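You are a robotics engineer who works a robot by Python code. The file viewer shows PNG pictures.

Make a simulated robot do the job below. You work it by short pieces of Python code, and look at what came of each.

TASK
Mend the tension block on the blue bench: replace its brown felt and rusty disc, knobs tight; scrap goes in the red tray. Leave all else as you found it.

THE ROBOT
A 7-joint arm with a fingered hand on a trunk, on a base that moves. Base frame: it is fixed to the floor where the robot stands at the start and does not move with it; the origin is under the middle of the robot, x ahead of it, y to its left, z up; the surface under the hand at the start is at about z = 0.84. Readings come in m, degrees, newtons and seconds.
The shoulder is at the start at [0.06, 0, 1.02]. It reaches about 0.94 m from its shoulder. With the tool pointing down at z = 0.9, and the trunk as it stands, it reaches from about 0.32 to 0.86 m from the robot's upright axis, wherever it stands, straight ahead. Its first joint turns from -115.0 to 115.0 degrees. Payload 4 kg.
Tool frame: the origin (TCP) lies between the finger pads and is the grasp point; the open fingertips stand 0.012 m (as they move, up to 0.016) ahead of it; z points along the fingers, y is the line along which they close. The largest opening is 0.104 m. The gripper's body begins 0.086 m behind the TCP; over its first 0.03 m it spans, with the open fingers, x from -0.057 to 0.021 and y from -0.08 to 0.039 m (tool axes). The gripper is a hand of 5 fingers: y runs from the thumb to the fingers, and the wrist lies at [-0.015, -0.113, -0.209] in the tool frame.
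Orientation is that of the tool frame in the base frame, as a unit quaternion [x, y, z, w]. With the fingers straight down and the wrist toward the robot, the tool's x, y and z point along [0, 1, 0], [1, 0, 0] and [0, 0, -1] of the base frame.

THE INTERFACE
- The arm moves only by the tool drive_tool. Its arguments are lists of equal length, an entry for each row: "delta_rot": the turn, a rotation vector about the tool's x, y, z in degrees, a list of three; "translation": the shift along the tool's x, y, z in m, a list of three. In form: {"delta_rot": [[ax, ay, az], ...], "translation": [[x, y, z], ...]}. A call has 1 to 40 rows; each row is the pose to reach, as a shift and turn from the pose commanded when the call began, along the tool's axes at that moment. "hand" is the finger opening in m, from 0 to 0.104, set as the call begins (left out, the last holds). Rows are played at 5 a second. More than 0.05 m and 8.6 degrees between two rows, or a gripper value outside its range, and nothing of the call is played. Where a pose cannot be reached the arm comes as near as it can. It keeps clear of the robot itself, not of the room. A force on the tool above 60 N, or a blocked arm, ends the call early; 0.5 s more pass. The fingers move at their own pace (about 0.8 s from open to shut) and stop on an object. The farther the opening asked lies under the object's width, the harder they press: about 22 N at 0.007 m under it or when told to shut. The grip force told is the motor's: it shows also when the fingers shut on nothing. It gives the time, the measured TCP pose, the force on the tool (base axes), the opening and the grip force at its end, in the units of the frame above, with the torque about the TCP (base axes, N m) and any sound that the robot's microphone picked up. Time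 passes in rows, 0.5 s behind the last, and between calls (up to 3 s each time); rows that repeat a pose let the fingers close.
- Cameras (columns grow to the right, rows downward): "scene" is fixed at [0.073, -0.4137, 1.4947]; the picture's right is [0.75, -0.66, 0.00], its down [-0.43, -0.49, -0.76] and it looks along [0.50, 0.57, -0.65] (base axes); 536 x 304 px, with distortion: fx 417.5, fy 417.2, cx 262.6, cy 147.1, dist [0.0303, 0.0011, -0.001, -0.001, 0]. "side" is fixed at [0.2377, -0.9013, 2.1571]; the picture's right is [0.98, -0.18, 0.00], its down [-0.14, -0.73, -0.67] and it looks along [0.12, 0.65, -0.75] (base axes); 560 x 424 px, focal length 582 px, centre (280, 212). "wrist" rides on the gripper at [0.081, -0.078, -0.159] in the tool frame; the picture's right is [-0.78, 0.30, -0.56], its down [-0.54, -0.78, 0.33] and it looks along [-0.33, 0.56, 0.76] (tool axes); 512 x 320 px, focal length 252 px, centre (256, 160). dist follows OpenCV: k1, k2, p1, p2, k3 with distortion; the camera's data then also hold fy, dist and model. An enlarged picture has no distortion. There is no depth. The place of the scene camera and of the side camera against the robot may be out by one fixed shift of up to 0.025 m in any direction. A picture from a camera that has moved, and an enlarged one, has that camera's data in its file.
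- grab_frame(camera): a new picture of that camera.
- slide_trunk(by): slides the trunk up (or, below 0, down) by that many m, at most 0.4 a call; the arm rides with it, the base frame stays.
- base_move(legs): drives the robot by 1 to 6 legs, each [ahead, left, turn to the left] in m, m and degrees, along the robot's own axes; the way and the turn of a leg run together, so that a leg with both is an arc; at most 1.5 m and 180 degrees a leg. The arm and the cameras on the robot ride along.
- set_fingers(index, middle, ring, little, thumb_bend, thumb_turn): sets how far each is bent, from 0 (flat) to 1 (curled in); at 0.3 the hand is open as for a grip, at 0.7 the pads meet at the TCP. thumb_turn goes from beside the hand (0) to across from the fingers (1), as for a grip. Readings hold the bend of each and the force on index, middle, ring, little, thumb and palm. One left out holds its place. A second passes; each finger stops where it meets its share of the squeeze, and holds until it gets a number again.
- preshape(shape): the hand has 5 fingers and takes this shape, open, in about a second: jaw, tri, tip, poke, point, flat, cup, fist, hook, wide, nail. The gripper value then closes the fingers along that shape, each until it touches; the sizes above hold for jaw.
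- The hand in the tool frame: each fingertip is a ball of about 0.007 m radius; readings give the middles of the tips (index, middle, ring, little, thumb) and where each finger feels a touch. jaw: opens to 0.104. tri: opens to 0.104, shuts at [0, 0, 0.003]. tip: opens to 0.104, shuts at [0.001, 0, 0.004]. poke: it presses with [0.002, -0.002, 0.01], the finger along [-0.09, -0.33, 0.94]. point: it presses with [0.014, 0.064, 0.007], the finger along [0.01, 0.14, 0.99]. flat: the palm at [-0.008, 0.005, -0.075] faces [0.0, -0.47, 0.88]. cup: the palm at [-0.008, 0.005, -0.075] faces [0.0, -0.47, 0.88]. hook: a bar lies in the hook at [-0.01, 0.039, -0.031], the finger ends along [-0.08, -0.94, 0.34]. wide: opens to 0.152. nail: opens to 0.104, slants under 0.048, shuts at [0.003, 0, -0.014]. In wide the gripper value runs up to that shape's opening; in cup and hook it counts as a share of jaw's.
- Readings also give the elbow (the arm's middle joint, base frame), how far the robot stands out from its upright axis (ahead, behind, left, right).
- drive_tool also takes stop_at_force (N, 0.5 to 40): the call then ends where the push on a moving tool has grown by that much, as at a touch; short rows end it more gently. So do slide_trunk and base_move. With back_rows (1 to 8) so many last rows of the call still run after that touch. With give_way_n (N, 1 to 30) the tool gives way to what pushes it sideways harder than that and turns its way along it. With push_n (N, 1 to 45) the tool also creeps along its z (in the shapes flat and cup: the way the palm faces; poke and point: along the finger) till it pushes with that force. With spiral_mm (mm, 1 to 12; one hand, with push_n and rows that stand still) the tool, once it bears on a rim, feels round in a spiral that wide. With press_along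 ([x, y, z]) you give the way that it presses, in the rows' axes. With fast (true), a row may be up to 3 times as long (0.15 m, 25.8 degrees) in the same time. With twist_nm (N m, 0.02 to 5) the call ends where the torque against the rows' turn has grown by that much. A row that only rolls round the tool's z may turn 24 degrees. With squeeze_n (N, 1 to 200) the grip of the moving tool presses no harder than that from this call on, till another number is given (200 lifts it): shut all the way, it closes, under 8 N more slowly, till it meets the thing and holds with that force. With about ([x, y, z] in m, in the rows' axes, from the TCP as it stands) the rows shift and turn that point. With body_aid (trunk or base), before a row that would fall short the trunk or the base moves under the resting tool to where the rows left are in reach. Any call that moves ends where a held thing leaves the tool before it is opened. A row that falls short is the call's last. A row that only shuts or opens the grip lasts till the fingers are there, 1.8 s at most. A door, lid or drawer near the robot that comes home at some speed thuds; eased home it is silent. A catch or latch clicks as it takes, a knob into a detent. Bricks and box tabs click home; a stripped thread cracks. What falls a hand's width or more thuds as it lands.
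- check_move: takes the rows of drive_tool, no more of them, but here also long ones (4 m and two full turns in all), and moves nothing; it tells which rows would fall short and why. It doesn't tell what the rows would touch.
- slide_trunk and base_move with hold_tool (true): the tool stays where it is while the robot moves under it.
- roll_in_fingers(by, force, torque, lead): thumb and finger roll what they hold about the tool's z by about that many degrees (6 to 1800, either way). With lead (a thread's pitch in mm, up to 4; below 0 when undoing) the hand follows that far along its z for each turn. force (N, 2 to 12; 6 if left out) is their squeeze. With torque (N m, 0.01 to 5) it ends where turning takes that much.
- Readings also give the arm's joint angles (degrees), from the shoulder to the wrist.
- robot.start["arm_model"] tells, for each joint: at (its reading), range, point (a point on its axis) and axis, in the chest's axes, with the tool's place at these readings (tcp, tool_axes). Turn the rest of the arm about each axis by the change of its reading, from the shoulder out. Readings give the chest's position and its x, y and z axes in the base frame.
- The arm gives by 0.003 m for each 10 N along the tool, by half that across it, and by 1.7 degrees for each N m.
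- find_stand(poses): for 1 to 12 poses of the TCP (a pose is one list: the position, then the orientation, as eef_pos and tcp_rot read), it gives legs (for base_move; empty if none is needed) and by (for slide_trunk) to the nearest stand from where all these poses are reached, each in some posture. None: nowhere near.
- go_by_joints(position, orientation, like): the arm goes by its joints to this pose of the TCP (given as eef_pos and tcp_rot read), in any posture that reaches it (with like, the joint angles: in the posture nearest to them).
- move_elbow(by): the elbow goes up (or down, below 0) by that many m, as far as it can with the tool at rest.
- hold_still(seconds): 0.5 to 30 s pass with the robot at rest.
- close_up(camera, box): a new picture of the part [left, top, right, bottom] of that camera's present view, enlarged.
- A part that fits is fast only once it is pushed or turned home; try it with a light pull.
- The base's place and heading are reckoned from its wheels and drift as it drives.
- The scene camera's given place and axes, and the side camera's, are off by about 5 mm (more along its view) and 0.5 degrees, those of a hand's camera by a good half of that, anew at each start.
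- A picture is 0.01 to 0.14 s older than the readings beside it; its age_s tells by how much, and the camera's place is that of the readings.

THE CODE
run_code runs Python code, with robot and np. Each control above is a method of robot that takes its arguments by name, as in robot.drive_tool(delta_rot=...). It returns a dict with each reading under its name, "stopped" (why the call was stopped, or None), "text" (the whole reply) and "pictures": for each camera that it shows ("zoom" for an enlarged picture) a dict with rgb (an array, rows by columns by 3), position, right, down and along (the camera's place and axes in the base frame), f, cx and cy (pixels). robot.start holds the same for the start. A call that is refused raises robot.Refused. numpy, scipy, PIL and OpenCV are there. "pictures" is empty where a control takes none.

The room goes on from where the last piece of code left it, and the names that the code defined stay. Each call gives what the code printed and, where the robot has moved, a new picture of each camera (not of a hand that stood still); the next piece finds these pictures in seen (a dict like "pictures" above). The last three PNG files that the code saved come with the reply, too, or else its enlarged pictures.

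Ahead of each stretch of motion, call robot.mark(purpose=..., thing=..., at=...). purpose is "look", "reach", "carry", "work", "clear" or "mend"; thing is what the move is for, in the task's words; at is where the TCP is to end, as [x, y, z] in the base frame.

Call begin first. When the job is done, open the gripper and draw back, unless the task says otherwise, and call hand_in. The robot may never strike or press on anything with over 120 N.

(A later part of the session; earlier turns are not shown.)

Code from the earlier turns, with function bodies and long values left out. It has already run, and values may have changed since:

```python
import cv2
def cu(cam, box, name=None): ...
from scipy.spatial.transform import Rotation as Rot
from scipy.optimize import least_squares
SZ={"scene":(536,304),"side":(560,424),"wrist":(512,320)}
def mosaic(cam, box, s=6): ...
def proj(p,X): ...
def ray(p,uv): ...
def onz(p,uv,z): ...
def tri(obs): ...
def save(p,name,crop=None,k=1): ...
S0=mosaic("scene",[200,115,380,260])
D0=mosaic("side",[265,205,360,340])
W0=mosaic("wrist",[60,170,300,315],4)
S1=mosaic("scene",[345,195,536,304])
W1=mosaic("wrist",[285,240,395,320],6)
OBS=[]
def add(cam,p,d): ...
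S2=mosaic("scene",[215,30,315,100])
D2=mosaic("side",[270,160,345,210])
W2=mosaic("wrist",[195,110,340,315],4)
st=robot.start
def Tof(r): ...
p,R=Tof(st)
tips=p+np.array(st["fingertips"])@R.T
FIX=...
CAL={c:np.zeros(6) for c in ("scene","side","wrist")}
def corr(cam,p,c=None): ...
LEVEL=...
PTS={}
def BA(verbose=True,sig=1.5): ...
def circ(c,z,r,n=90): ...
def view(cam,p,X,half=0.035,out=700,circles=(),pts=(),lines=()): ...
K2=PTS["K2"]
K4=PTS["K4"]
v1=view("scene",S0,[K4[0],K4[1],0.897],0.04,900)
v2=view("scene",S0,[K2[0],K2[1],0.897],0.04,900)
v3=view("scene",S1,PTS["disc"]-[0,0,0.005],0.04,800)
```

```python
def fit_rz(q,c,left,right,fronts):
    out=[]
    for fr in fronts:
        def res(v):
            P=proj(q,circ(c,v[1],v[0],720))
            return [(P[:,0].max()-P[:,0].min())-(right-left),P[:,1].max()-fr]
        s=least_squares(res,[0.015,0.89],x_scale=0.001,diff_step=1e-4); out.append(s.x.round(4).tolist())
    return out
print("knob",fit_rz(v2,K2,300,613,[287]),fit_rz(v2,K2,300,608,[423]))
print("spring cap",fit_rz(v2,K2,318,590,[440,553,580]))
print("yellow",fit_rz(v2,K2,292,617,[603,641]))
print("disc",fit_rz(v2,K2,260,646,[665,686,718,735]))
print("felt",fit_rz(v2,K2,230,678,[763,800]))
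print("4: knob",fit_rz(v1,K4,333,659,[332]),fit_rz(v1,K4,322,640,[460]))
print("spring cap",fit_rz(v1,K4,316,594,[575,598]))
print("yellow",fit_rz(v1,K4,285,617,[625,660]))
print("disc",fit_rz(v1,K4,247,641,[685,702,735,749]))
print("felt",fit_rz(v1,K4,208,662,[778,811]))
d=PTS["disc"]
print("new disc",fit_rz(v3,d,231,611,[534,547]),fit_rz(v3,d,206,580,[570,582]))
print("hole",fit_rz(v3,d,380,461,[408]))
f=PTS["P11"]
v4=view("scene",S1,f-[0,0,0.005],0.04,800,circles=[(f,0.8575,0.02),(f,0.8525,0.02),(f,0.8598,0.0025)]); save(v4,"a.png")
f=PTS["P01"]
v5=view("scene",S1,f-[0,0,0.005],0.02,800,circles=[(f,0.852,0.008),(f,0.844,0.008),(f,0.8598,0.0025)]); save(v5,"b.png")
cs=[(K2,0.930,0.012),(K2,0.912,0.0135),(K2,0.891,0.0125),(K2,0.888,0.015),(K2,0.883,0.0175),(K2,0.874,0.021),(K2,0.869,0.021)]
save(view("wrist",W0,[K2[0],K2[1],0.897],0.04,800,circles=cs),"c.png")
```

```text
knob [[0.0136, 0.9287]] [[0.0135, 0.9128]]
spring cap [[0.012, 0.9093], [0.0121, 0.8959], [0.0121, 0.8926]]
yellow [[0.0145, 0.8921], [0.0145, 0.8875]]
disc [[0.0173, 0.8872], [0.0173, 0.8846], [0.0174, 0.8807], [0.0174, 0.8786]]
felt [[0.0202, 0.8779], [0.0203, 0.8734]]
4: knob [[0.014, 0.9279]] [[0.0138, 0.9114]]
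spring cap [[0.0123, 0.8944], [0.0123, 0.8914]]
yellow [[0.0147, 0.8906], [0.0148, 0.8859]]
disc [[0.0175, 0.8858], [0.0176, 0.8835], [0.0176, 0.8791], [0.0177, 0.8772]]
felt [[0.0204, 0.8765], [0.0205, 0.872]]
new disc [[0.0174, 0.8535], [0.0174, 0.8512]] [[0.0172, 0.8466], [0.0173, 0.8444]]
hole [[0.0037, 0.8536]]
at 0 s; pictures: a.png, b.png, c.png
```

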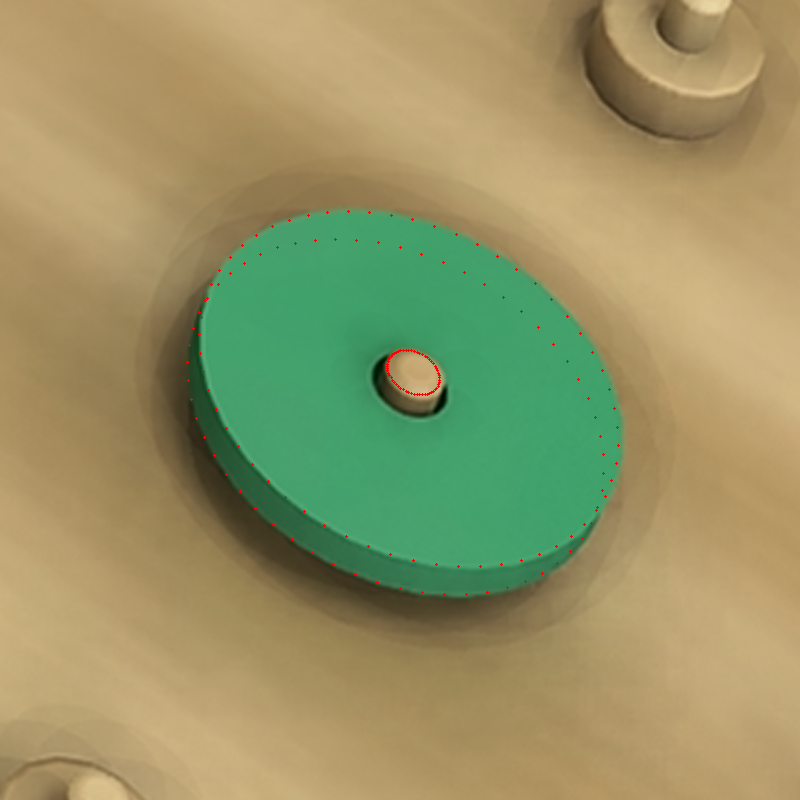

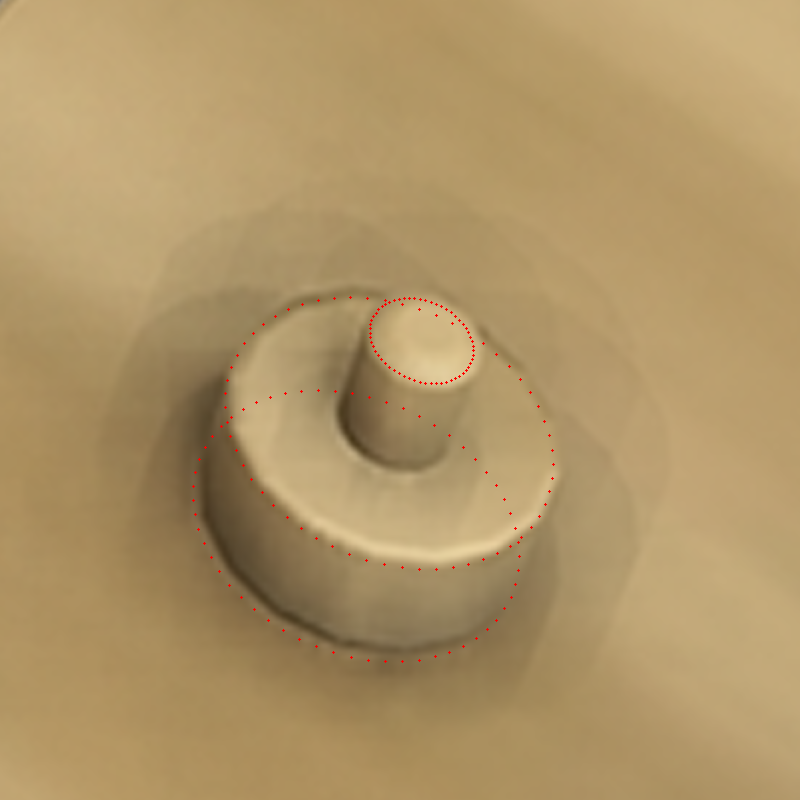

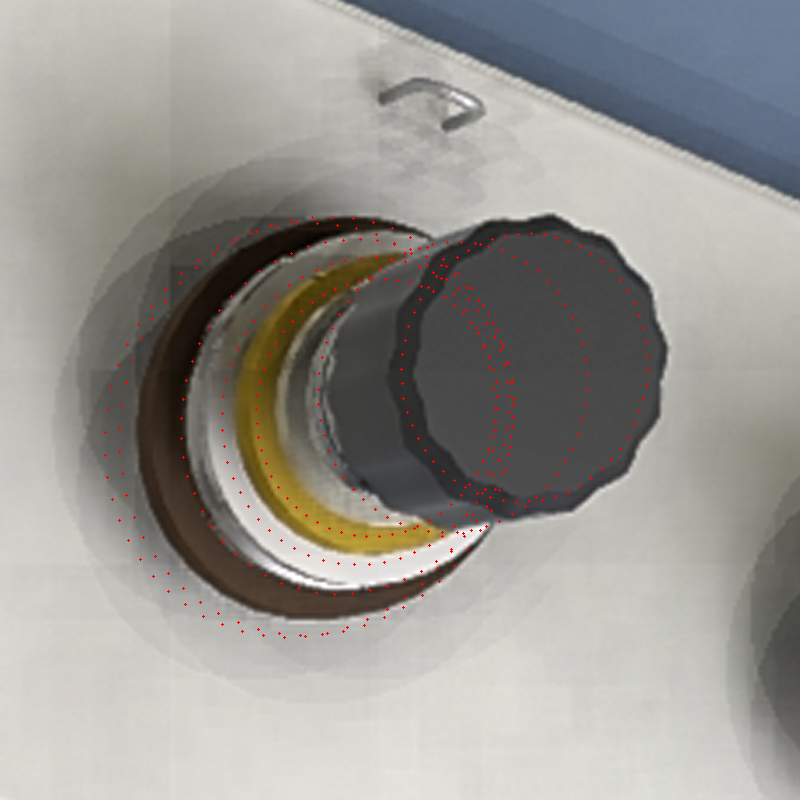

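```python
S3=mosaic("scene",[120,60,215,155]); D3=mosaic("side",[232,150,305,215])
save(S3,"a.png");save(D3,"b.png")
sc=lambda p:corr("scene",p); sd=lambda p:corr("side",p); wr=lambda p:corr("wrist",p)
print("loop2 top",tri([(sc(S0),(480,271)),(sd(D0),(312,274)),(wr(W0),(528,183))]))
print("loop4 top",tri([(sc(S0),(857,509)),(sd(D0),(426,559))]))
print("sheet corner",tri([(sc(S0),(522,180)),(sd(D0),(436,211))]))
ims=[]
for k in ("K1","K2","K3","K4"):
    K=PTS[k]
    cs=[(K,0.930,0.012),(K,0.912,0.0135),(K,0.891,0.012),(K,0.886,0.0145),(K,0.877,0.017),(K,0.872,0.020)]
    ims.append(np.vstack([view("scene",S0,[K[0],K[1],0.9],0.038,400,circles=cs)["rgb"],view("side",D0,[K[0],K[1],0.9],0.038,400,circles=cs)["rgb"]]))
save(np.hstack(ims),"c.png")
```

```text
loop2 top (array([0.5257101 , 0.054227  , 0.87438034]), [0.000761452746317021, 0.0007828399854845992, 0.00030381380917807215])
loop4 top (array([ 0.53902102, -0.10716297,  0.87529552]), [0.0005697692420489048, 0.0005697692420488479])
sheet corner (array([0.602114  , 0.1095056 , 0.83687874]), [0.00015483868576026937, 0.00015483868576018117])
at 0 s; pictures: a.png, b.png, c.png
```

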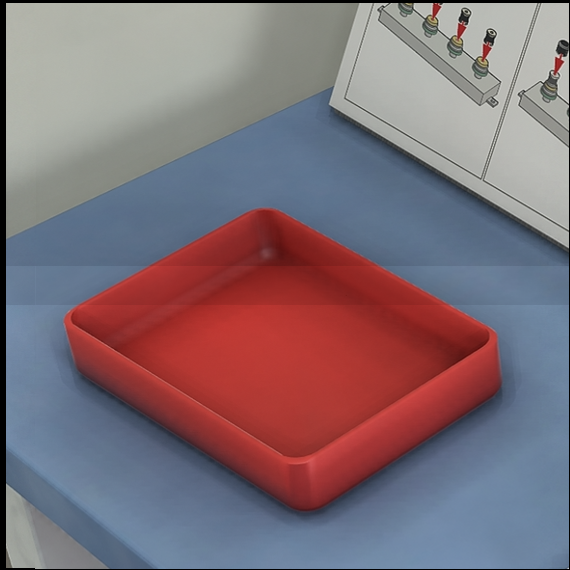

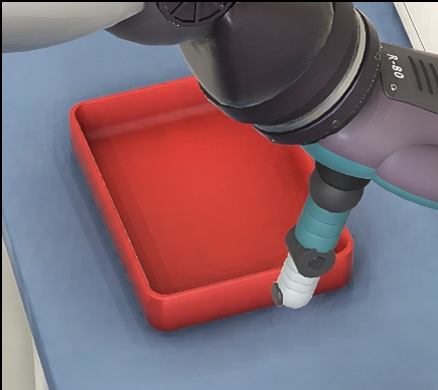

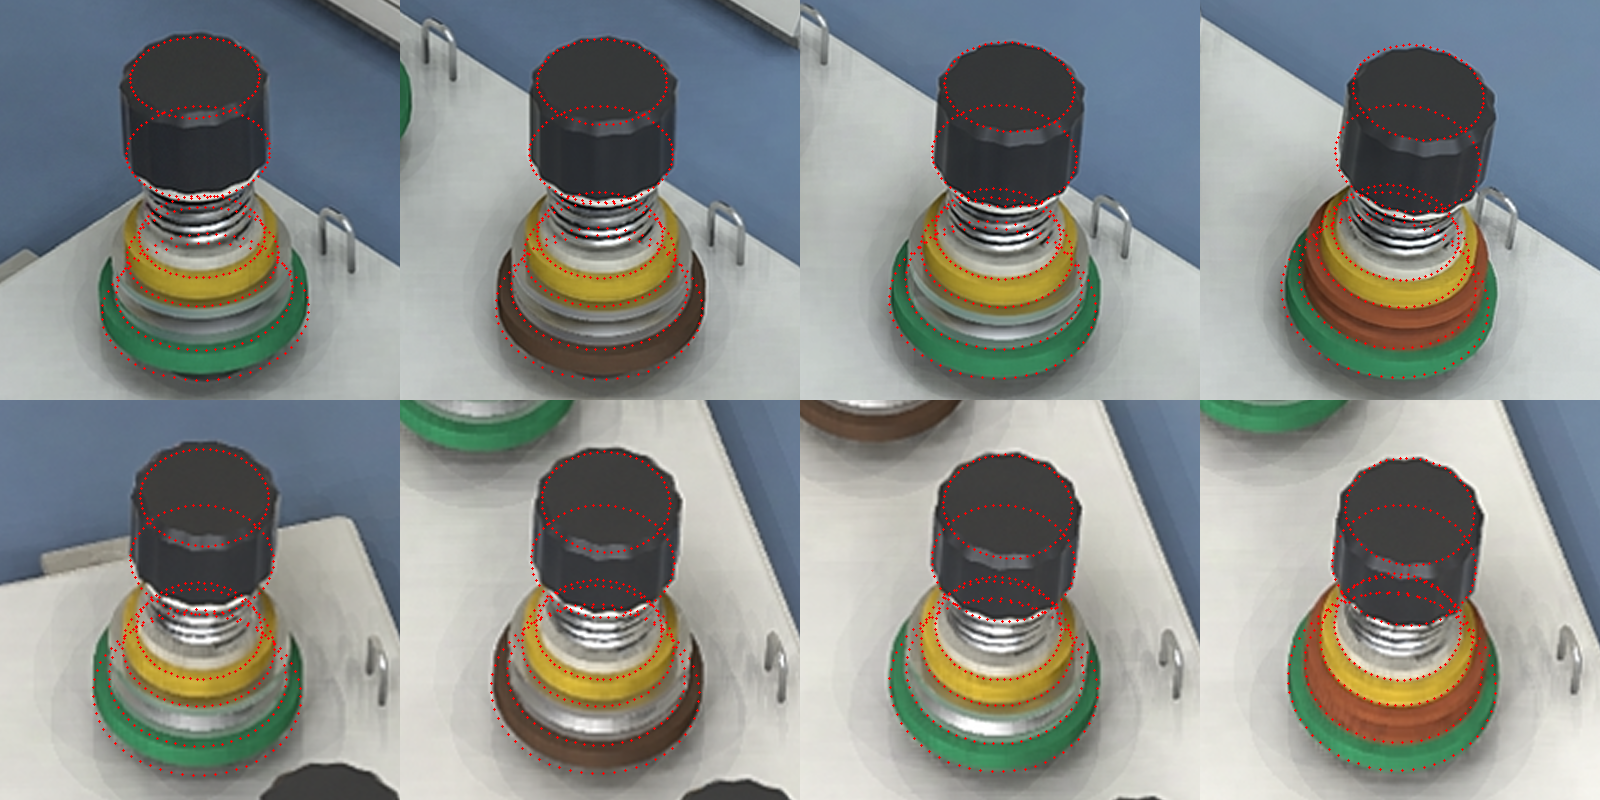

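```python
print("tray near-right rim",tri([(sc(S3),(298,460)),(sd(D3),(157,297))]))
print("tray near-left rim",tri([(sc(S3),(68,318)),(sd(D3),(75,106))]))
for uv in [(298,460),(68,318),(266,209),(494,335)]: print(onz(sc(S3),uv,0.862).round(3))
# motion helpers
R0=np.array([[0,1,0],[1,0,0],[0,0,-1.]]).T
def Ryaw(deg): return Rot.from_euler("z",deg,degrees=True).as_matrix()@R0
CMD=dict(p=np.array(st["eef_pos"]),R=Rot.from_quat(st["tcp_rot"]).as_matrix())
LAST=[st]
def rows_for(poses,base=None):
    p0,Rc=(CMD["p"],CMD["R"]) if base is None else base
    tr=[(Rc.T@(np.asarray(p)-p0)).tolist() for p,R in poses]
    dr=[np.degrees(Rot.from_matrix(Rc.T@R).as_rotvec()).tolist() for p,R in poses]
    return dict(delta_rot=dr,translation=tr)
def chk(poses): 
    return robot.check_move(**rows_for(poses))["text"]
for yaw in (0,-30,30,-45):
    R=Ryaw(yaw)
    print(yaw,chk([([0.4895,0.0506,0.92],R),([0.4895,0.0506,0.875],R),([0.4635,-0.245,0.86],R),([0.651,-0.23,0.86],R),([0.621,-0.386,0.85],R),([0.5034,-0.109,0.875],R),([0.46,0.33,0.86],R)]))
```

```text
tray near-right rim (array([0.39710339, 0.28430876, 0.86549572]), [6.2494125693517135e-06, 6.2494125695757274e-06])
tray near-left rim (array([0.37723957, 0.43157597, 0.86121126]), [0.000799060529756862, 0.0007990605297567825])
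[0.399 0.288 0.862]
[0.377 0.429 0.862]
[0.48  0.445 0.862]
[0.502 0.304 0.862]
0 every row is in reach
fingertips at the last pose, as now bent (base frame): [[0.517, 0.336, 0.857], [0.518, 0.319, 0.856], [0.518, 0.302, 0.86], [0.516, 0.287, 0.879], [0.4, 0.33, 0.858]]
-30 every row is in reach
fingertips at the last pose, as now bent (base frame): [[0.512, 0.306, 0.857], [0.504, 0.291, 0.856], [0.496, 0.276, 0.86], [0.487, 0.264, 0.879], [0.408, 0.359, 0.858]]
30 every row is in reach
fingertips at the last pose, as now bent (base frame): [[0.506, 0.364, 0.857], [0.515, 0.35, 0.856], [0.524, 0.335, 0.86], [0.53, 0.321, 0.879], [0.408, 0.3, 0.858]]
-45 every row is in reach
fingertips at the last pose, as now bent (base frame): [[0.504, 0.293, 0.857], [0.493, 0.28, 0.856], [0.481, 0.268, 0.86], [0.469, 0.259, 0.879], [0.417, 0.372, 0.858]]
at 0 s; pictures: scene, wrist, side
```

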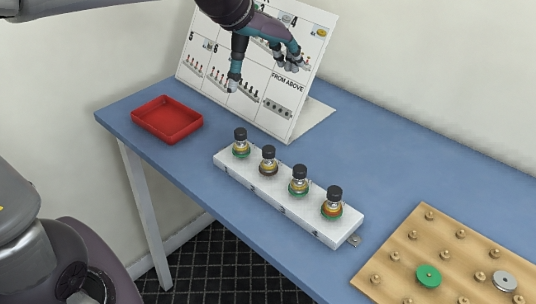

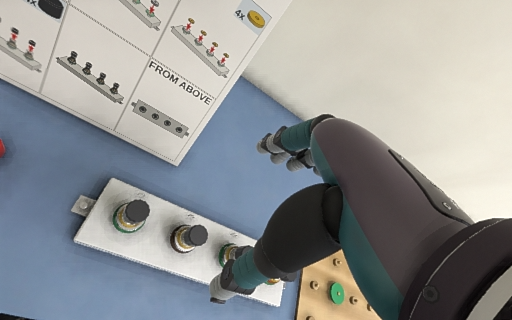

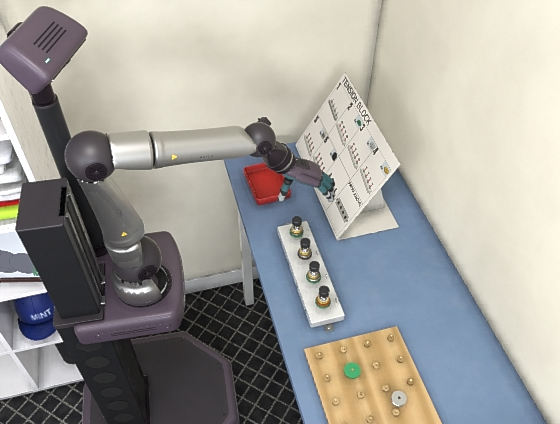

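```python
def show(r,full=False):
    LAST[0]=r
    if full: print(r["text"]); return
    R=Rot.from_quat(r["tcp_rot"]).as_matrix()
    print("t",r["time_s"],"pos",r["eef_pos"],"cmd",CMD["p"].round(4),"rot err",np.degrees(Rot.from_matrix(R@CMD["R"].T).as_rotvec()).round(2),"F",r["contact_force"],"T",r["torque"],"w",r["width"],"gf",r["grasp_force"],"ff",r["finger forces"],"stopped:",r["stopped"])
    known=set(st.keys())
    for k in r:
        if k not in known: print("  ",k,":",r[k])
    print("   tips",r["fingertips"][0],r["fingertips"][1],r["fingertips"][4], "|", r["text"].split("\n")[-1])
robot.mark(purpose="reach",thing="knob of post 2",at=[0.4895,0.0506,0.925])
r=robot.preshape(shape="tip"); show(r,True)
```

```text
time_s: 0.9
eef_pos: [0.4854, 0.072, 1.0901]
tcp_rot: [0.707, 0.707, -0.001, 0.0]
contact_force: [-0.6, -0.5, -0.5]
torque: [0.03, 0.0, -0.03]
width: 0.1032
grasp_force: 0.1
shape: tip
bend: [0.31, 0.9, 0.92, 0.92, 0.3, 0.97]
finger forces: [0.0, 0.0, 0.0, 0.1, 0.0, 0.1]
fingertips: [[-0.0003, 0.0577, 0.0029], [-0.009, -0.0025, -0.0435], [-0.0249, -0.0077, -0.0498], [-0.0356, -0.0086, -0.0547], [0.0007, -0.0596, 0.0019]]
joint angles: [-26.3, -4.6, -14.9, 105.8, -11.6, 42.7, 17.1]
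elbow: [0.0367, -0.0149, 1.3685]
trunk travel left (down, up): [-0.6, 0.39]
robot x, y, heading: [-0.0012, -0.001, 0.1]
stands out: [0.552, 0.276, 0.276, 0.276]
chest position: [0.0006, 0.0012, 1.0202]
chest axes: [[1.0, 0.0, -0.0007], [0.0, 1.0, -0.0007], [0.0007, 0.0007, 1.0]]
at 1 s; pictures: scene, wrist, side
```

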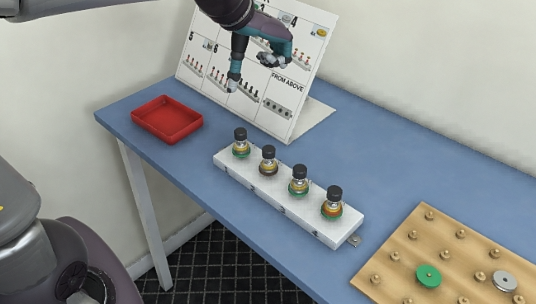

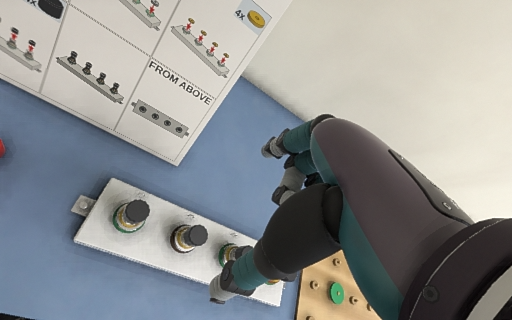

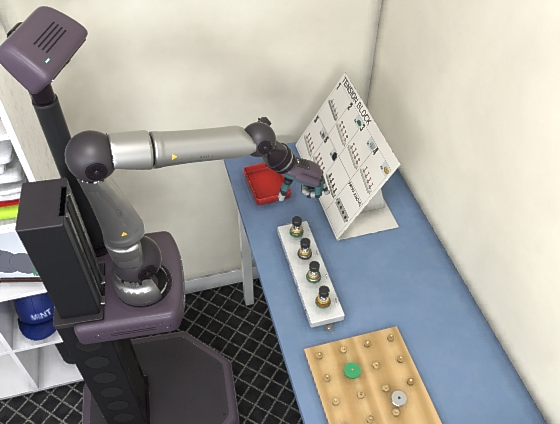

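```python
from scipy.spatial.transform import Slerp
def path(wps,Rend=None,v=0.16,rad=0.03,nmin=2,rot_span=(0,1)):
    P=[CMD["p"].copy()]+[np.asarray(w,float) for w in wps]
    pts=[P[0]]
    for i in range(1,len(P)-1):
        a,b,c=P[i-1],P[i],P[i+1]
        la,lc=np.linalg.norm(a-b),np.linalg.norm(c-b)
        ra=min(rad,la*(0.5 if i>1 else 0.7)); rc=min(rad,lc*(0.5 if i<len(P)-2 else 0.7))
        if la<1e-6 or lc<1e-6: continue
        s,e=b+(a-b)/la*ra,b+(c-b)/lc*rc
        for t in np.linspace(0,1,12): pts.append((1-t)**2*s+2*t*(1-t)*b+t*t*e)
    pts.append(P[-1]); pts=np.array(pts)
    L=np.r_[0,np.cumsum(np.linalg.norm(np.diff(pts,axis=0),axis=1))]
    Rend=CMD["R"] if Rend is None else Rend
    ang=np.degrees(Rot.from_matrix(CMD["R"].T@Rend).magnitude())
    n=int(max(nmin,np.ceil(L[-1]*1.5/(v*0.2)),np.ceil(ang*1.5/7/(rot_span[1]-rot_span[0]))))
    n=min(n,40)
    sl=Slerp([0,1],Rot.from_matrix([CMD["R"],Rend])); out=[]
    for k in range(1,n+1):
        u=k/n; s=3*u*u-2*u**3
        p=np.array([np.interp(s*L[-1],L,pts[:,j]) for j in range(3)]) if L[-1]>0 else pts[-1]
        out.append((p,sl(np.clip((s-rot_span[0])/(rot_span[1]-rot_span[0]),0,1)).as_matrix()))
    return out
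def drive(poses,quiet=False,**kw):
    r=robot.drive_tool(**rows_for(poses),**kw)
    if r["stopped"] or any(k in kw for k in ("push_n","give_way_n","spiral_mm")):
        CMD["p"]=np.array(r["eef_pos"]); CMD["R"]=poses[-1][1] if not ("give_way_n" in kw or "twist_nm" in kw) else Rot.from_quat(r["tcp_rot"]).as_matrix()
    else:
        CMD["p"],CMD["R"]=np.array(poses[-1][0],float),poses[-1][1]
    LAST[0]=r
    if not quiet: show(r)
    return r
def go(wps,Rend=None,v=0.16,rad=0.03,nmin=2,rot_span=(0,1),**kw): return drive(path(wps,Rend,v,rad,nmin,rot_span),**kw)
def stay(n=1,**kw): return drive([(CMD["p"].copy(),CMD["R"])]*n,**kw)
RY=Ryaw(-25)
r=go([[K2[0],K2[1],0.962]],RY,hand=0.046)
```

```text
t 3.4 pos [0.4889, 0.0515, 0.9605] cmd [0.4895 0.0506 0.962 ] rot err [-0.16  0.04  0.25] F [0.7, 0.0, 0.6] T [0.01, 0.01, 0.0] w 0.0456 gf 0.1 ff [0.0, 0.0, 0.0, 0.0, 0.0, 0.0] stopped: None
   joints allow a turn about the tool's z of : [160.0, -10.0]
   tips [0.0009, 0.0294, 0.0041] [-0.0084, -0.0044, -0.0465] [-0.0001, -0.0306, 0.0033] | chest axes: [[1.0, 0.0, -0.0009], [0.0, 1.0, -0.0009], [0.0009, 0.0009, 1.0]]
at 3 s; pictures: scene, wrist, side
```

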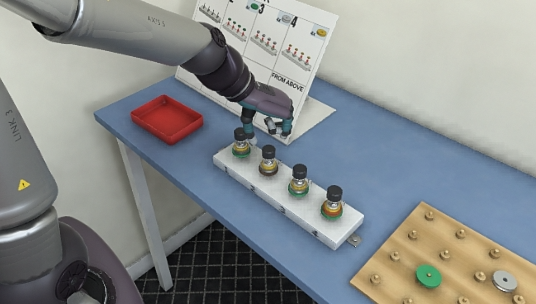

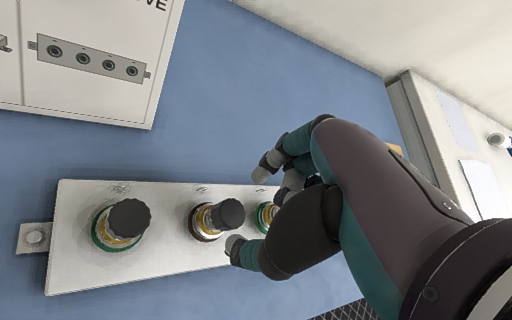

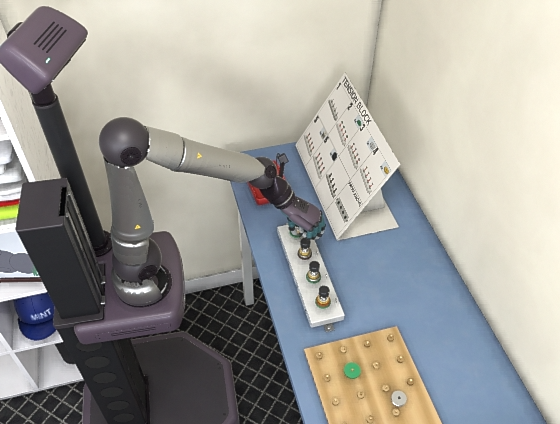

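```python
W3=mosaic("wrist",[10,130,300,300],4)
S4=mosaic("scene",[222,100,305,185])
r=LAST[0]; p,R=Tof(r); tips=p+np.array(r["fingertips"])@R.T
print(r["text"])
def mark_tips(cam,P,tips,k=1):
    q=corr(cam,P); im=cv2.resize(P["rgb"],None,fx=k,fy=k,interpolation=cv2.INTER_CUBIC)
    for X in tips:
        uv=proj(q,X)*k; rr=k*q["f"]*0.007/((X-q["position"])@q["along"])
        cv2.circle(im,tuple(int(round(a)) for a in uv),int(rr),(255,0,0),1)
    return im
im=mark_tips("wrist",W3,tips[[0,4]])
for n in ("K1","K2","A","B"):
    u=proj(wr(W3),PTS[n]); print(n,u); cv2.drawMarker(im,(int(round(u[0])),int(round(u[1]))),(255,0,255),cv2.MARKER_CROSS,10,1)
save(im,"a.png"); save(mark_tips("scene",S4,tips[[0,4]],2),"b.png")
save(mosaic("scene",[175,0,345,150],5),"c.png")
```

```text
time_s: 3.4
eef_pos: [0.4889, 0.0515, 0.9605]
tcp_rot: [0.842, 0.539, -0.001, 0.001]
contact_force: [0.7, 0.0, 0.6]
torque: [0.01, 0.01, 0.0]
width: 0.0456
grasp_force: 0.1
shape: tip
bend: [0.52, 0.93, 0.95, 0.96, 0.53, 1.0]
finger forces: [0.0, 0.0, 0.0, 0.0, 0.0, 0.0]
fingertips: [[0.0009, 0.0294, 0.0041], [-0.0084, -0.0044, -0.0465], [-0.0251, -0.007, -0.0552], [-0.0369, -0.008, -0.0619], [-0.0001, -0.0306, 0.0033]]
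joint angles: [-26.7, 6.8, -12.6, 117.5, -41.4, 32.9, 70.1]
elbow: [0.0965, 0.0191, 1.3691]
joints allow a turn about the tool's z of: [160.0, -10.0]
trunk travel left (down, up): [-0.6, 0.39]
robot x, y, heading: [-0.0012, -0.001, 0.1]
stands out: [0.542, 0.276, 0.276, 0.276]
chest position: [0.0008, 0.0014, 1.0202]
chest axes: [[1.0, 0.0, -0.0009], [0.0, 1.0, -0.0009], [0.0009, 0.0009, 1.0]]
K1 [467.38815341 350.62422032]
K2 [878.81359114 333.87523327]
A [125.43885962 662.12886821]
B [186.09252941 196.23891403]
at 3 s; pictures: a.png, b.png, c.png
```

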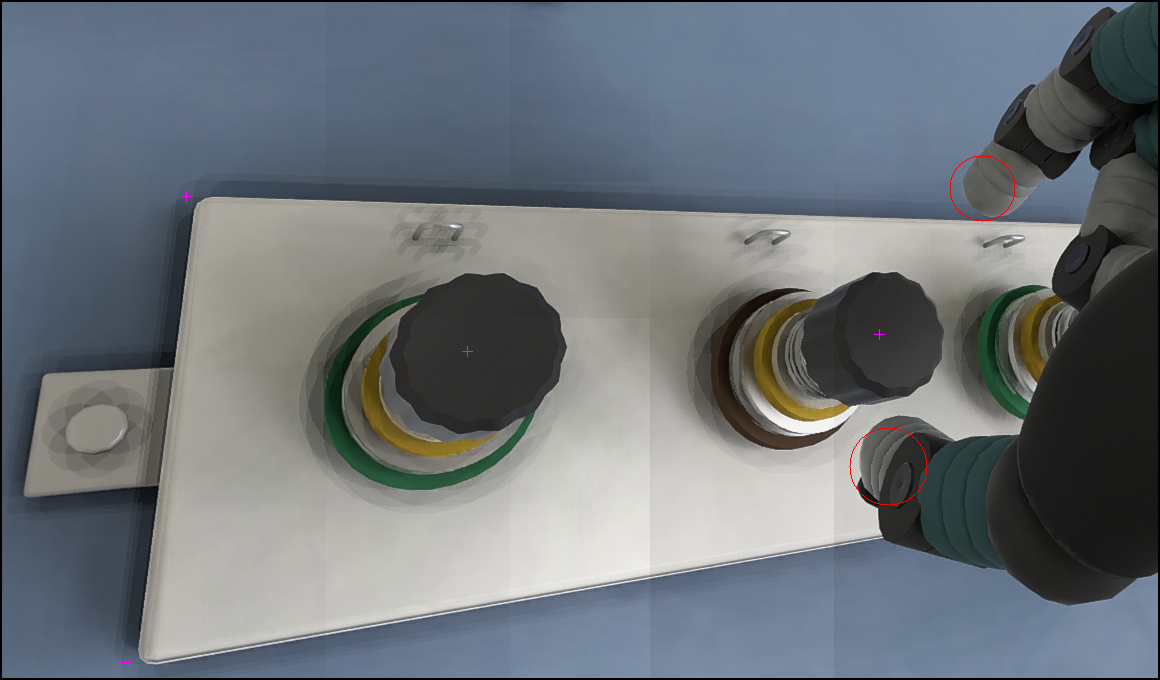

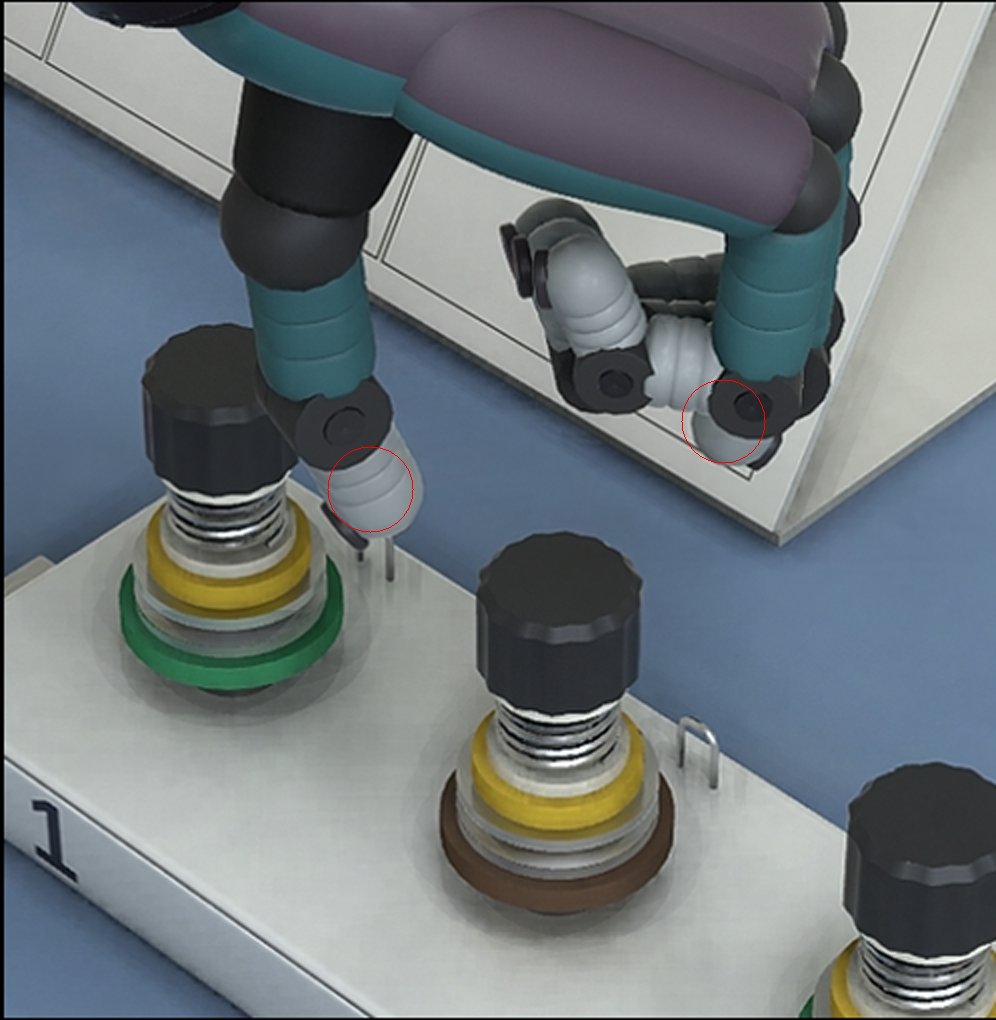

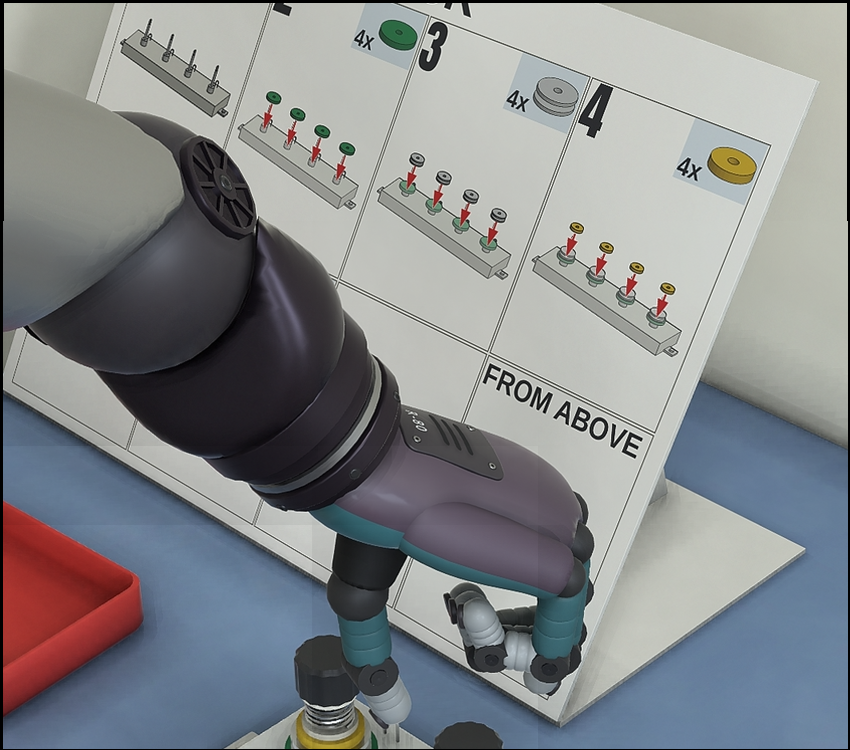

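```python
for P,rr in ((W0,st),(W3,LAST[0])):
    p,R=Tof(rr); print((R.T@(P["position"]-p)).round(4),(R.T@P["right"]).round(4),(R.T@P["along"]).round(4))
for i in range(3):
    g=robot.grab_frame(camera="wrist"); P=g["pictures"]["wrist"]; print(P["position"],P["along"],g.get("eef_pos"),g.get("time_s"))
def autofit(cam,P,X,circs,band=6,dof=(0,1),verbose=False):
    pass
a=view("wrist",W3,PTS["K1"],0.02,600); b=view("wrist",W3,PTS["K2"],0.02,600)
c=view("wrist",W0,PTS["K1"],0.02,600); d=view("wrist",W0,PTS["K2"],0.02,600)
def enh(im,lo=30,hi=110): return np.clip((im.astype(float)-lo)*255/(hi-lo),0,255).astype(np.uint8)
save(enh(np.vstack([np.hstack([a["rgb"],b["rgb"]]),np.hstack([c["rgb"],d["rgb"]])]),20,120),"a.png")
```

```text
[ 0.0826 -0.0786 -0.1597] [-0.7765  0.2947 -0.557 ] [-0.3355  0.5549  0.7613]
[ 0.0798 -0.0768 -0.1608] [-0.7762  0.2961 -0.5567] [-0.3345  0.5549  0.7617]
[0.4527 0.1566 1.121 ] [ 0.3634 -0.5382 -0.7604] None None
[0.4527 0.1566 1.121 ] [ 0.3634 -0.5382 -0.7604] None None
[0.4527 0.1566 1.121 ] [ 0.3634 -0.5382 -0.7604] None None
at 3 s; pictures: a.png
```

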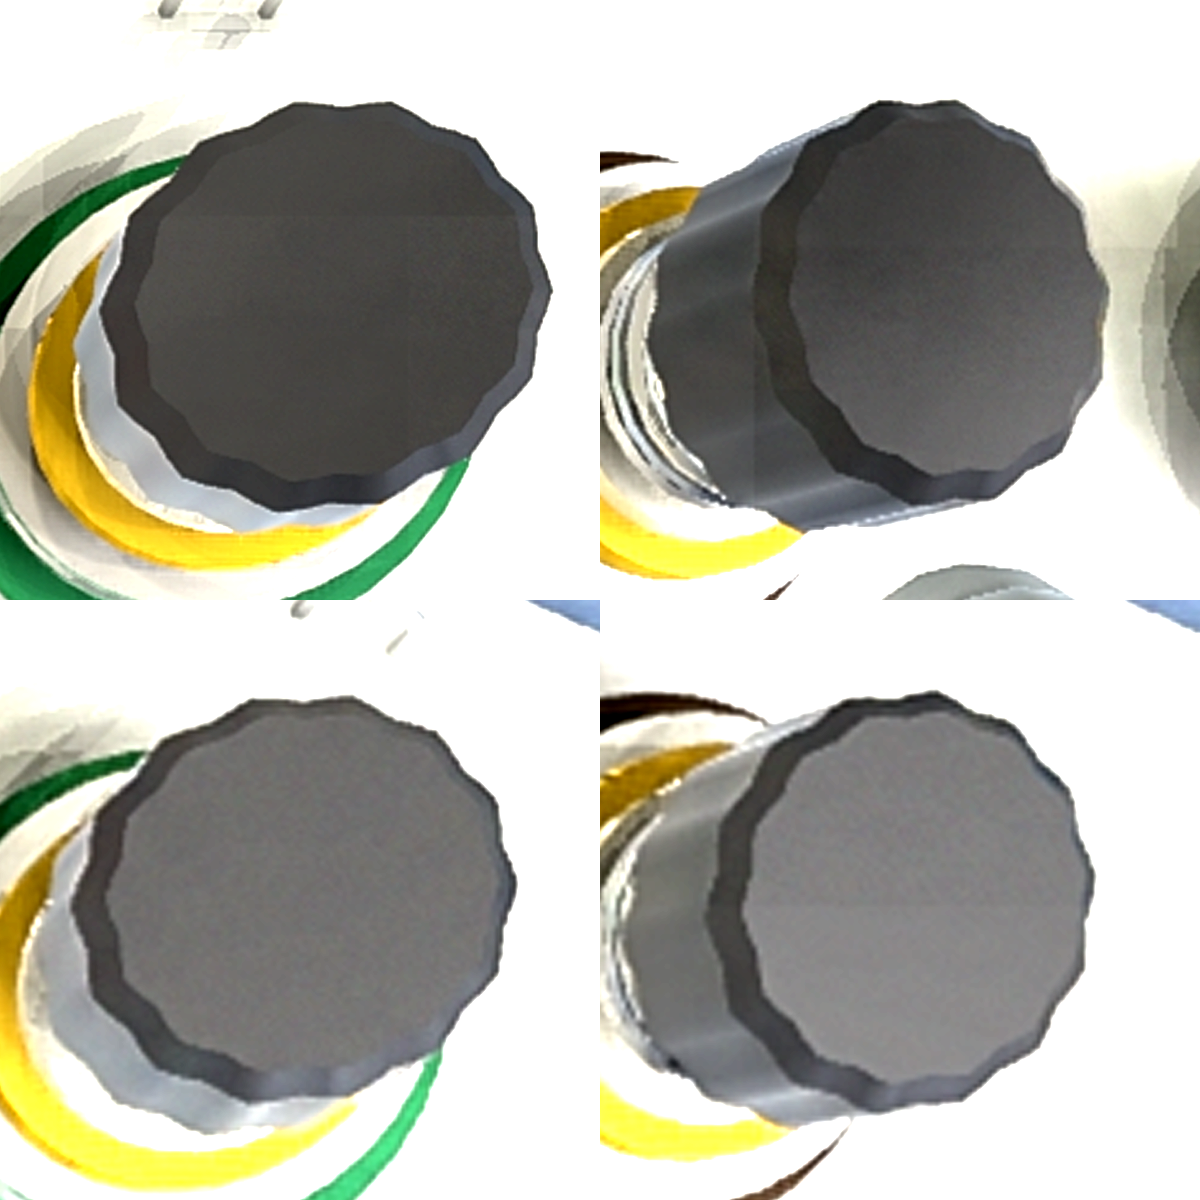

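```python
MOUNT=np.array([0.081,-0.078,-0.159])
def fixw(P,rr):
    p,R=Tof(rr); P["pos_rep"]=P.get("pos_rep",P["position"].copy()); P["position"]=0.6*(p+R@MOUNT)+0.4*P["pos_rep"]; P["key"]=rr["time_s"]; P["tcp"]=(p,R); return P
for P in (W0,W1,W2): fixw(P,st)
fixw(W3,LAST[0])
def back(q,P,cam,uv):  # pixel in a view() -> pixel in the mosaic
    c=corr(cam,P); k=q["f"]/c["f"]; return np.array([(uv[0]-q["cx"])/k+c["cx"],(uv[1]-q["cy"])/k+c["cy"]])
OBS[:]=[o for o in OBS if not (o[0]=="wrist" and o[2] in("K1","K2"))]
add("wrist",W0,dict(K1=back(c,W0,"wrist",(304,293)),K2=back(d,W0,"wrist",(317,294))))
add("wrist",W3,dict(K1=back(a,W3,"wrist",(333,299)),K2=back(b,W3,"wrist",(345,296)),A=(138,663),B=(196,195),boltL=(97,427)))
add("wrist",W0,dict(boltL=(93,140)))
NU={}
_corr=corr
def corr(cam,p,c=None,nu=None):
    c=CAL[cam] if c is None else c
    if cam=="wrist":
        nu=NU.get(p.get("key"),np.zeros(6)) if nu is None else nu
        c=c+nu
    return _corr(cam,p,c)
FIX[:]=[f for f in FIX if f[0]!="wrist"]
rr=LAST[0]; p,R=Tof(rr); tp=p+np.array(rr["fingertips"])@R.T
FIX+= [("scene",S4,tp[0],np.array([731,424])/2,3),("scene",S4,tp[4],np.array([379,494])/2,3),("wrist",W3,tp[0],np.array([994,186.]),5),("wrist",W3,tp[4],np.array([899,459.]),6)]
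p,R=Tof(st); tp=p+np.array(st["fingertips"])@R.T
FIX+=[("wrist",W2,tp[0],np.array([277,150.]),5),("wrist",W2,tp[1],np.array([334,189.]),5),("wrist",W2,tp[2],np.array([397,221.]),5)]
LEVEL.append(["bolt","boltL"])
def BA(verbose=True,sig=1.5):
    names=sorted(set(o[2] for o in OBS)); idx={n:i for i,n in enumerate(names)}
    X0=np.array([PTS[n] if n in PTS else tri([(corr(o[0],o[1]),o[3]) for o in OBS if o[2]==n])[0] for n in names])
    cams=["scene","side","wrist"]; keys=sorted(set(o[1]["key"] for o in OBS if o[0]=="wrist")); n0=18+6*len(keys)
    def res(v):
        C={c:v[6*i:6*i+6] for i,c in enumerate(cams)}; N={k:v[18+6*i:24+6*i] for i,k in enumerate(keys)}; X=v[n0:].reshape(-1,3); r=[]
        cache={}
        def cc(cam,p):
            if id(p) not in cache: cache[id(p)]=corr(cam,p,C[cam],N.get(p.get("key")))
            return cache[id(p)]
        for cam,p,n,uv in OBS: r+=list((proj(cc(cam,p),X[idx[n]])-uv)/(sig*(2 if n in("A","B","C","Dd") else 1)))
        for cam,p,Y,uv,s in FIX: r+=list((proj(cc(cam,p),Y)-uv)/s)
        for c in ("scene","side"): r+=list(C[c][:3]/0.015)+list(C[c][3:]/np.radians(0.5))
        r+=list(C["wrist"][:3]/0.002)+list(C["wrist"][3:]/np.radians(0.3))
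        for k in keys: r+=list(N[k][:3]/0.0007)+list(N[k][3:]/np.radians(0.12))
        for L in LEVEL:
            z=np.array([X[idx[n],2] for n in L if n in idx]); r+=list((z-z.mean())/0.0003)
        return np.array(r)
    s=least_squares(res,np.concatenate([CAL[c] for c in cams]+[NU.get(k,np.zeros(6)) for k in keys]+[X0.ravel()]),loss="soft_l1",x_scale=0.001)
    for i,c in enumerate(cams): CAL[c]=s.x[6*i:6*i+6]
    for i,k in enumerate(keys): NU[k]=s.x[18+6*i:24+6*i]
    X=s.x[n0:].reshape(-1,3); cov=np.linalg.inv(s.jac.T@s.jac); sd_=np.sqrt(np.diag(cov))[n0:].reshape(-1,3)
    for n in names: PTS[n]=X[idx[n]]
    if verbose:
        for c in cams: print(c,CAL[c][:3].round(4),np.degrees(CAL[c][3:]).round(2))
        for k in keys: print(k,NU[k][:3].round(4),np.degrees(NU[k][3:]).round(2))
        for n in names: print(n,PTS[n].round(4),sd_[idx[n]].round(4),[ (o[0],np.round(proj(corr(o[0],o[1]),PTS[n])-o[3],1).tolist()) for o in OBS if o[2]==n])
        for cam,p,Y,uv,s_ in FIX: print(cam,(proj(corr(cam,p),Y)-uv).round(1))
BA()
```

```text
scene [-0.0027  0.0066 -0.0196] [-0.23 -0.23 -0.03]
side [ 0.0026 -0.0013 -0.002 ] [-0.04  0.12  0.16]
wrist [ 0.0003 -0.0007 -0.0025] [-0.14  0.02 -0.08]
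0.0 [-0.0001 -0.     -0.0002] [-0.02  0.02 -0.02]
3.4 [ 0.0001 -0.0001 -0.    ] [-0.   -0.02  0.01]
A [0.4345 0.1714 0.8607] [0.001  0.0012 0.0015] [('scene', [-1.0, 0.4]), ('side', [1.6, 1.0]), ('wrist', [-1.0, -0.3]), ('wrist', [0.3, -0.1])]
B [0.5235 0.179  0.8606] [0.0011 0.0012 0.0015] [('side', [-0.4, -0.4]), ('wrist', [0.0, -2.1]), ('wrist', [0.5, 0.9])]
C [ 0.5498 -0.1505  0.8606] [0.0016 0.0015 0.0015] [('scene', [0.4, -0.9]), ('side', [-0.9, 0.6])]
Dd [ 0.4608 -0.1571  0.8606] [0.0013 0.0014 0.0015] [('scene', [0.7, -0.1]), ('side', [0.7, -0.7]), ('wrist', [-0.9, 1.3])]
K1 [0.4823 0.1307 0.931 ] [0.0007 0.0008 0.0009] [('scene', [-0.8, 0.7]), ('side', [0.3, -0.4]), ('wrist', [-0.5, -0.2]), ('wrist', [0.4, -0.3])]
K2 [0.4889 0.0505 0.931 ] [0.0006 0.0006 0.0009] [('scene', [0.8, 0.6]), ('side', [0.3, -0.7]), ('wrist', [-0.6, 0.3]), ('wrist', [-0.0, 0.0])]
K3 [ 0.4956 -0.0291  0.9309] [0.0009 0.0009 0.001 ] [('scene', [0.4, -0.1]), ('side', [-0.5, -0.2])]
K4 [ 0.5022 -0.1091  0.9309] [0.001  0.0011 0.001 ] [('scene', [0.5, -0.1]), ('side', [-0.6, -0.4])]
P00 [ 0.4624 -0.2445  0.86  ] [0.0014 0.0016 0.0015] [('scene', [-0.3, -0.0]), ('side', [0.3, 0.4])]
P01 [ 0.5248 -0.2398  0.86  ] [0.0014 0.0015 0.0015] [('scene', [-0.0, 0.2]), ('side', [0.6, -0.2]), ('wrist', [-0.3, 0.3])]
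P02 [ 0.5873 -0.2349  0.8599] [0.0016 0.0015 0.0015] [('scene', [0.1, -0.1]), ('side', [-0.1, 0.0])]
P03 [ 0.6497 -0.23    0.8599] [0.0018 0.0016 0.0015] [('scene', [0.1, -0.2]), ('side', [-0.2, 0.1])]
P10 [ 0.4674 -0.3049  0.86  ] [0.0016 0.0018 0.0015] [('scene', [-0.5, 0.2]), ('side', [0.7, 0.2])]
P11 [ 0.5299 -0.3001  0.86  ] [0.0016 0.0017 0.0015] [('scene', [0.3, -0.1]), ('side', [-0.4, 0.3]), ('wrist', [-0.5, -0.1])]
P12 [ 0.5921 -0.2953  0.8599] [0.0017 0.0018 0.0015] [('scene', [-0.0, 0.1]), ('side', [-0.1, -0.0]), ('wrist', [0.1, -0.2])]
P13 [ 0.6544 -0.2904  0.8599] [0.002  0.0018 0.0015] [('scene', [0.1, -0.0]), ('side', [-0.1, -0.1])]
P21 [ 0.5347 -0.3602  0.8598] [0.0018 0.002  0.0016] [('scene', [-0.0, 0.3]), ('side', [-0.2, -0.8]), ('wrist', [1.0, -0.2])]
P22 [ 0.5971 -0.3556  0.8599] [0.002  0.002  0.0015] [('scene', [-0.1, 0.2]), ('side', [0.2, -0.2])]
P23 [ 0.6594 -0.3508  0.8599] [0.0021 0.0021 0.0015] [('scene', [0.0, 0.0]), ('side', [-0.0, -0.1])]
P32 [ 0.602  -0.4161  0.8599] [0.0022 0.0023 0.0016] [('scene', [0.3, 0.3]), ('side', [-0.1, -0.7])]
bc0 [ 0.4301 -0.2173  0.8439] [0.0014 0.0015 0.0019] [('scene', [-0.2, -0.9]), ('side', [-0.3, 1.9])]
bc1 [ 0.6773 -0.1978  0.8439] [0.002  0.0016 0.0019] [('scene', [-0.1, -0.4]), ('side', [-0.1, 0.6])]
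bolt [ 0.5069 -0.167   0.8422] [0.0015 0.0014 0.0022] [('scene', [-0.1, -0.2]), ('side', [0.0, 0.4])]
boltL [0.4781 0.1877 0.8421] [0.001  0.0012 0.0022] [('wrist', [-0.6, -0.1]), ('wrist', [1.2, 0.6])]
disc [ 0.6194 -0.3856  0.854 ] [0.0022 0.0022 0.002 ] [('scene', [-0.1, -0.3]), ('side', [-0.1, 0.4])]
scene [-1.8  1.9]
scene [ 1.4 -0.2]
scene [1.4 0.9]
scene [2.3 2.4]
scene [ 1.3 -3.8]
side [-1.6  0.3]
side [3. 0.]
scene [-1.9 -0.6]
scene [-2.5 -1. ]
wrist [-1.6  0.1]
wrist [1.9 2.7]
wrist [-0.9 -1.1]
wrist [ 0.8 -0.7]
wrist [ 2.9 -0.4]
at 3 s; pictures: none, as the robot has not moved
```

```python
K2=PTS["K2"].copy();K4=PTS["K4"].copy()
def tipmid(r): 
    t=np.array(r["fingertips"]); return (t[0]+t[4])/2
def tcp_for(X,off=(0.0004,-0.0005,0.0037),R=None):
    R=CMD["R"] if R is None else R
    return np.asarray(X,float)-R@np.array(off)
tgt=tcp_for([K2[0],K2[1],0.9225])
robot.mark(purpose="reach",thing="knob of post 2",at=tgt.tolist())
r=go([tgt],v=0.08)
def look(X,half=0.035,out=600,circles=(),pts=(),cams=("wrist","scene","side"),tips=True,name="a.png"):
    rr=LAST[0]; p,R=Tof(rr); tp=p+np.array(rr["fingertips"])@R.T; V={}
    for cam in cams:
        g=robot.grab_frame(camera=cam)["pictures"][cam]; g={k:(np.array(v) if isinstance(v,list) else v) for k,v in g.items()}
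        if cam=="wrist": fixw(g,rr)
        q=corr(cam,g); uv=proj(q,X); hp=q["f"]*half/((np.asarray(X)-q["position"])@q["along"])+4
        W,H=SZ[cam]; box=[int(max(0,uv[0]-hp)),int(max(0,uv[1]-hp)),int(min(W,uv[0]+hp+1)),int(min(H,uv[1]+hp+1))]
        P=mosaic(cam,box,6)
        if cam=="wrist": fixw(P,rr)
        v=view(cam,P,X,half,out,circles,list(pts)+(list(tp[[0,4]]) if tips else [])); v["P"]=P; V[cam]=v
    if name: save(np.hstack([V[c]["rgb"] for c in cams]),name)
    return V
V=look([K2[0],K2[1],0.92],circles=[(K2,0.931,0.012)])
```

```text
t 4.6 pos [0.4889, 0.0498, 0.9267] cmd [0.4892 0.0499 0.9262] rot err [-0.12  0.19  0.25] F [-0.2, 1.0, -0.3] T [-0.01, 0.0, 0.0] w 0.0456 gf 0.1 ff [0.0, 0.1, 0.0, 0.1, 0.0, 0.0] stopped: None
   joints allow a turn about the tool's z of : [170.0, -10.0]
   tips [0.0009, 0.0294, 0.0041] [-0.0084, -0.0044, -0.0465] [-0.0001, -0.0306, 0.0033] | chest axes: [[1.0, 0.0, -0.001], [0.0, 1.0, -0.0009], [0.001, 0.0009, 1.0]]
at 5 s; pictures: scene, wrist, side, a.png
```

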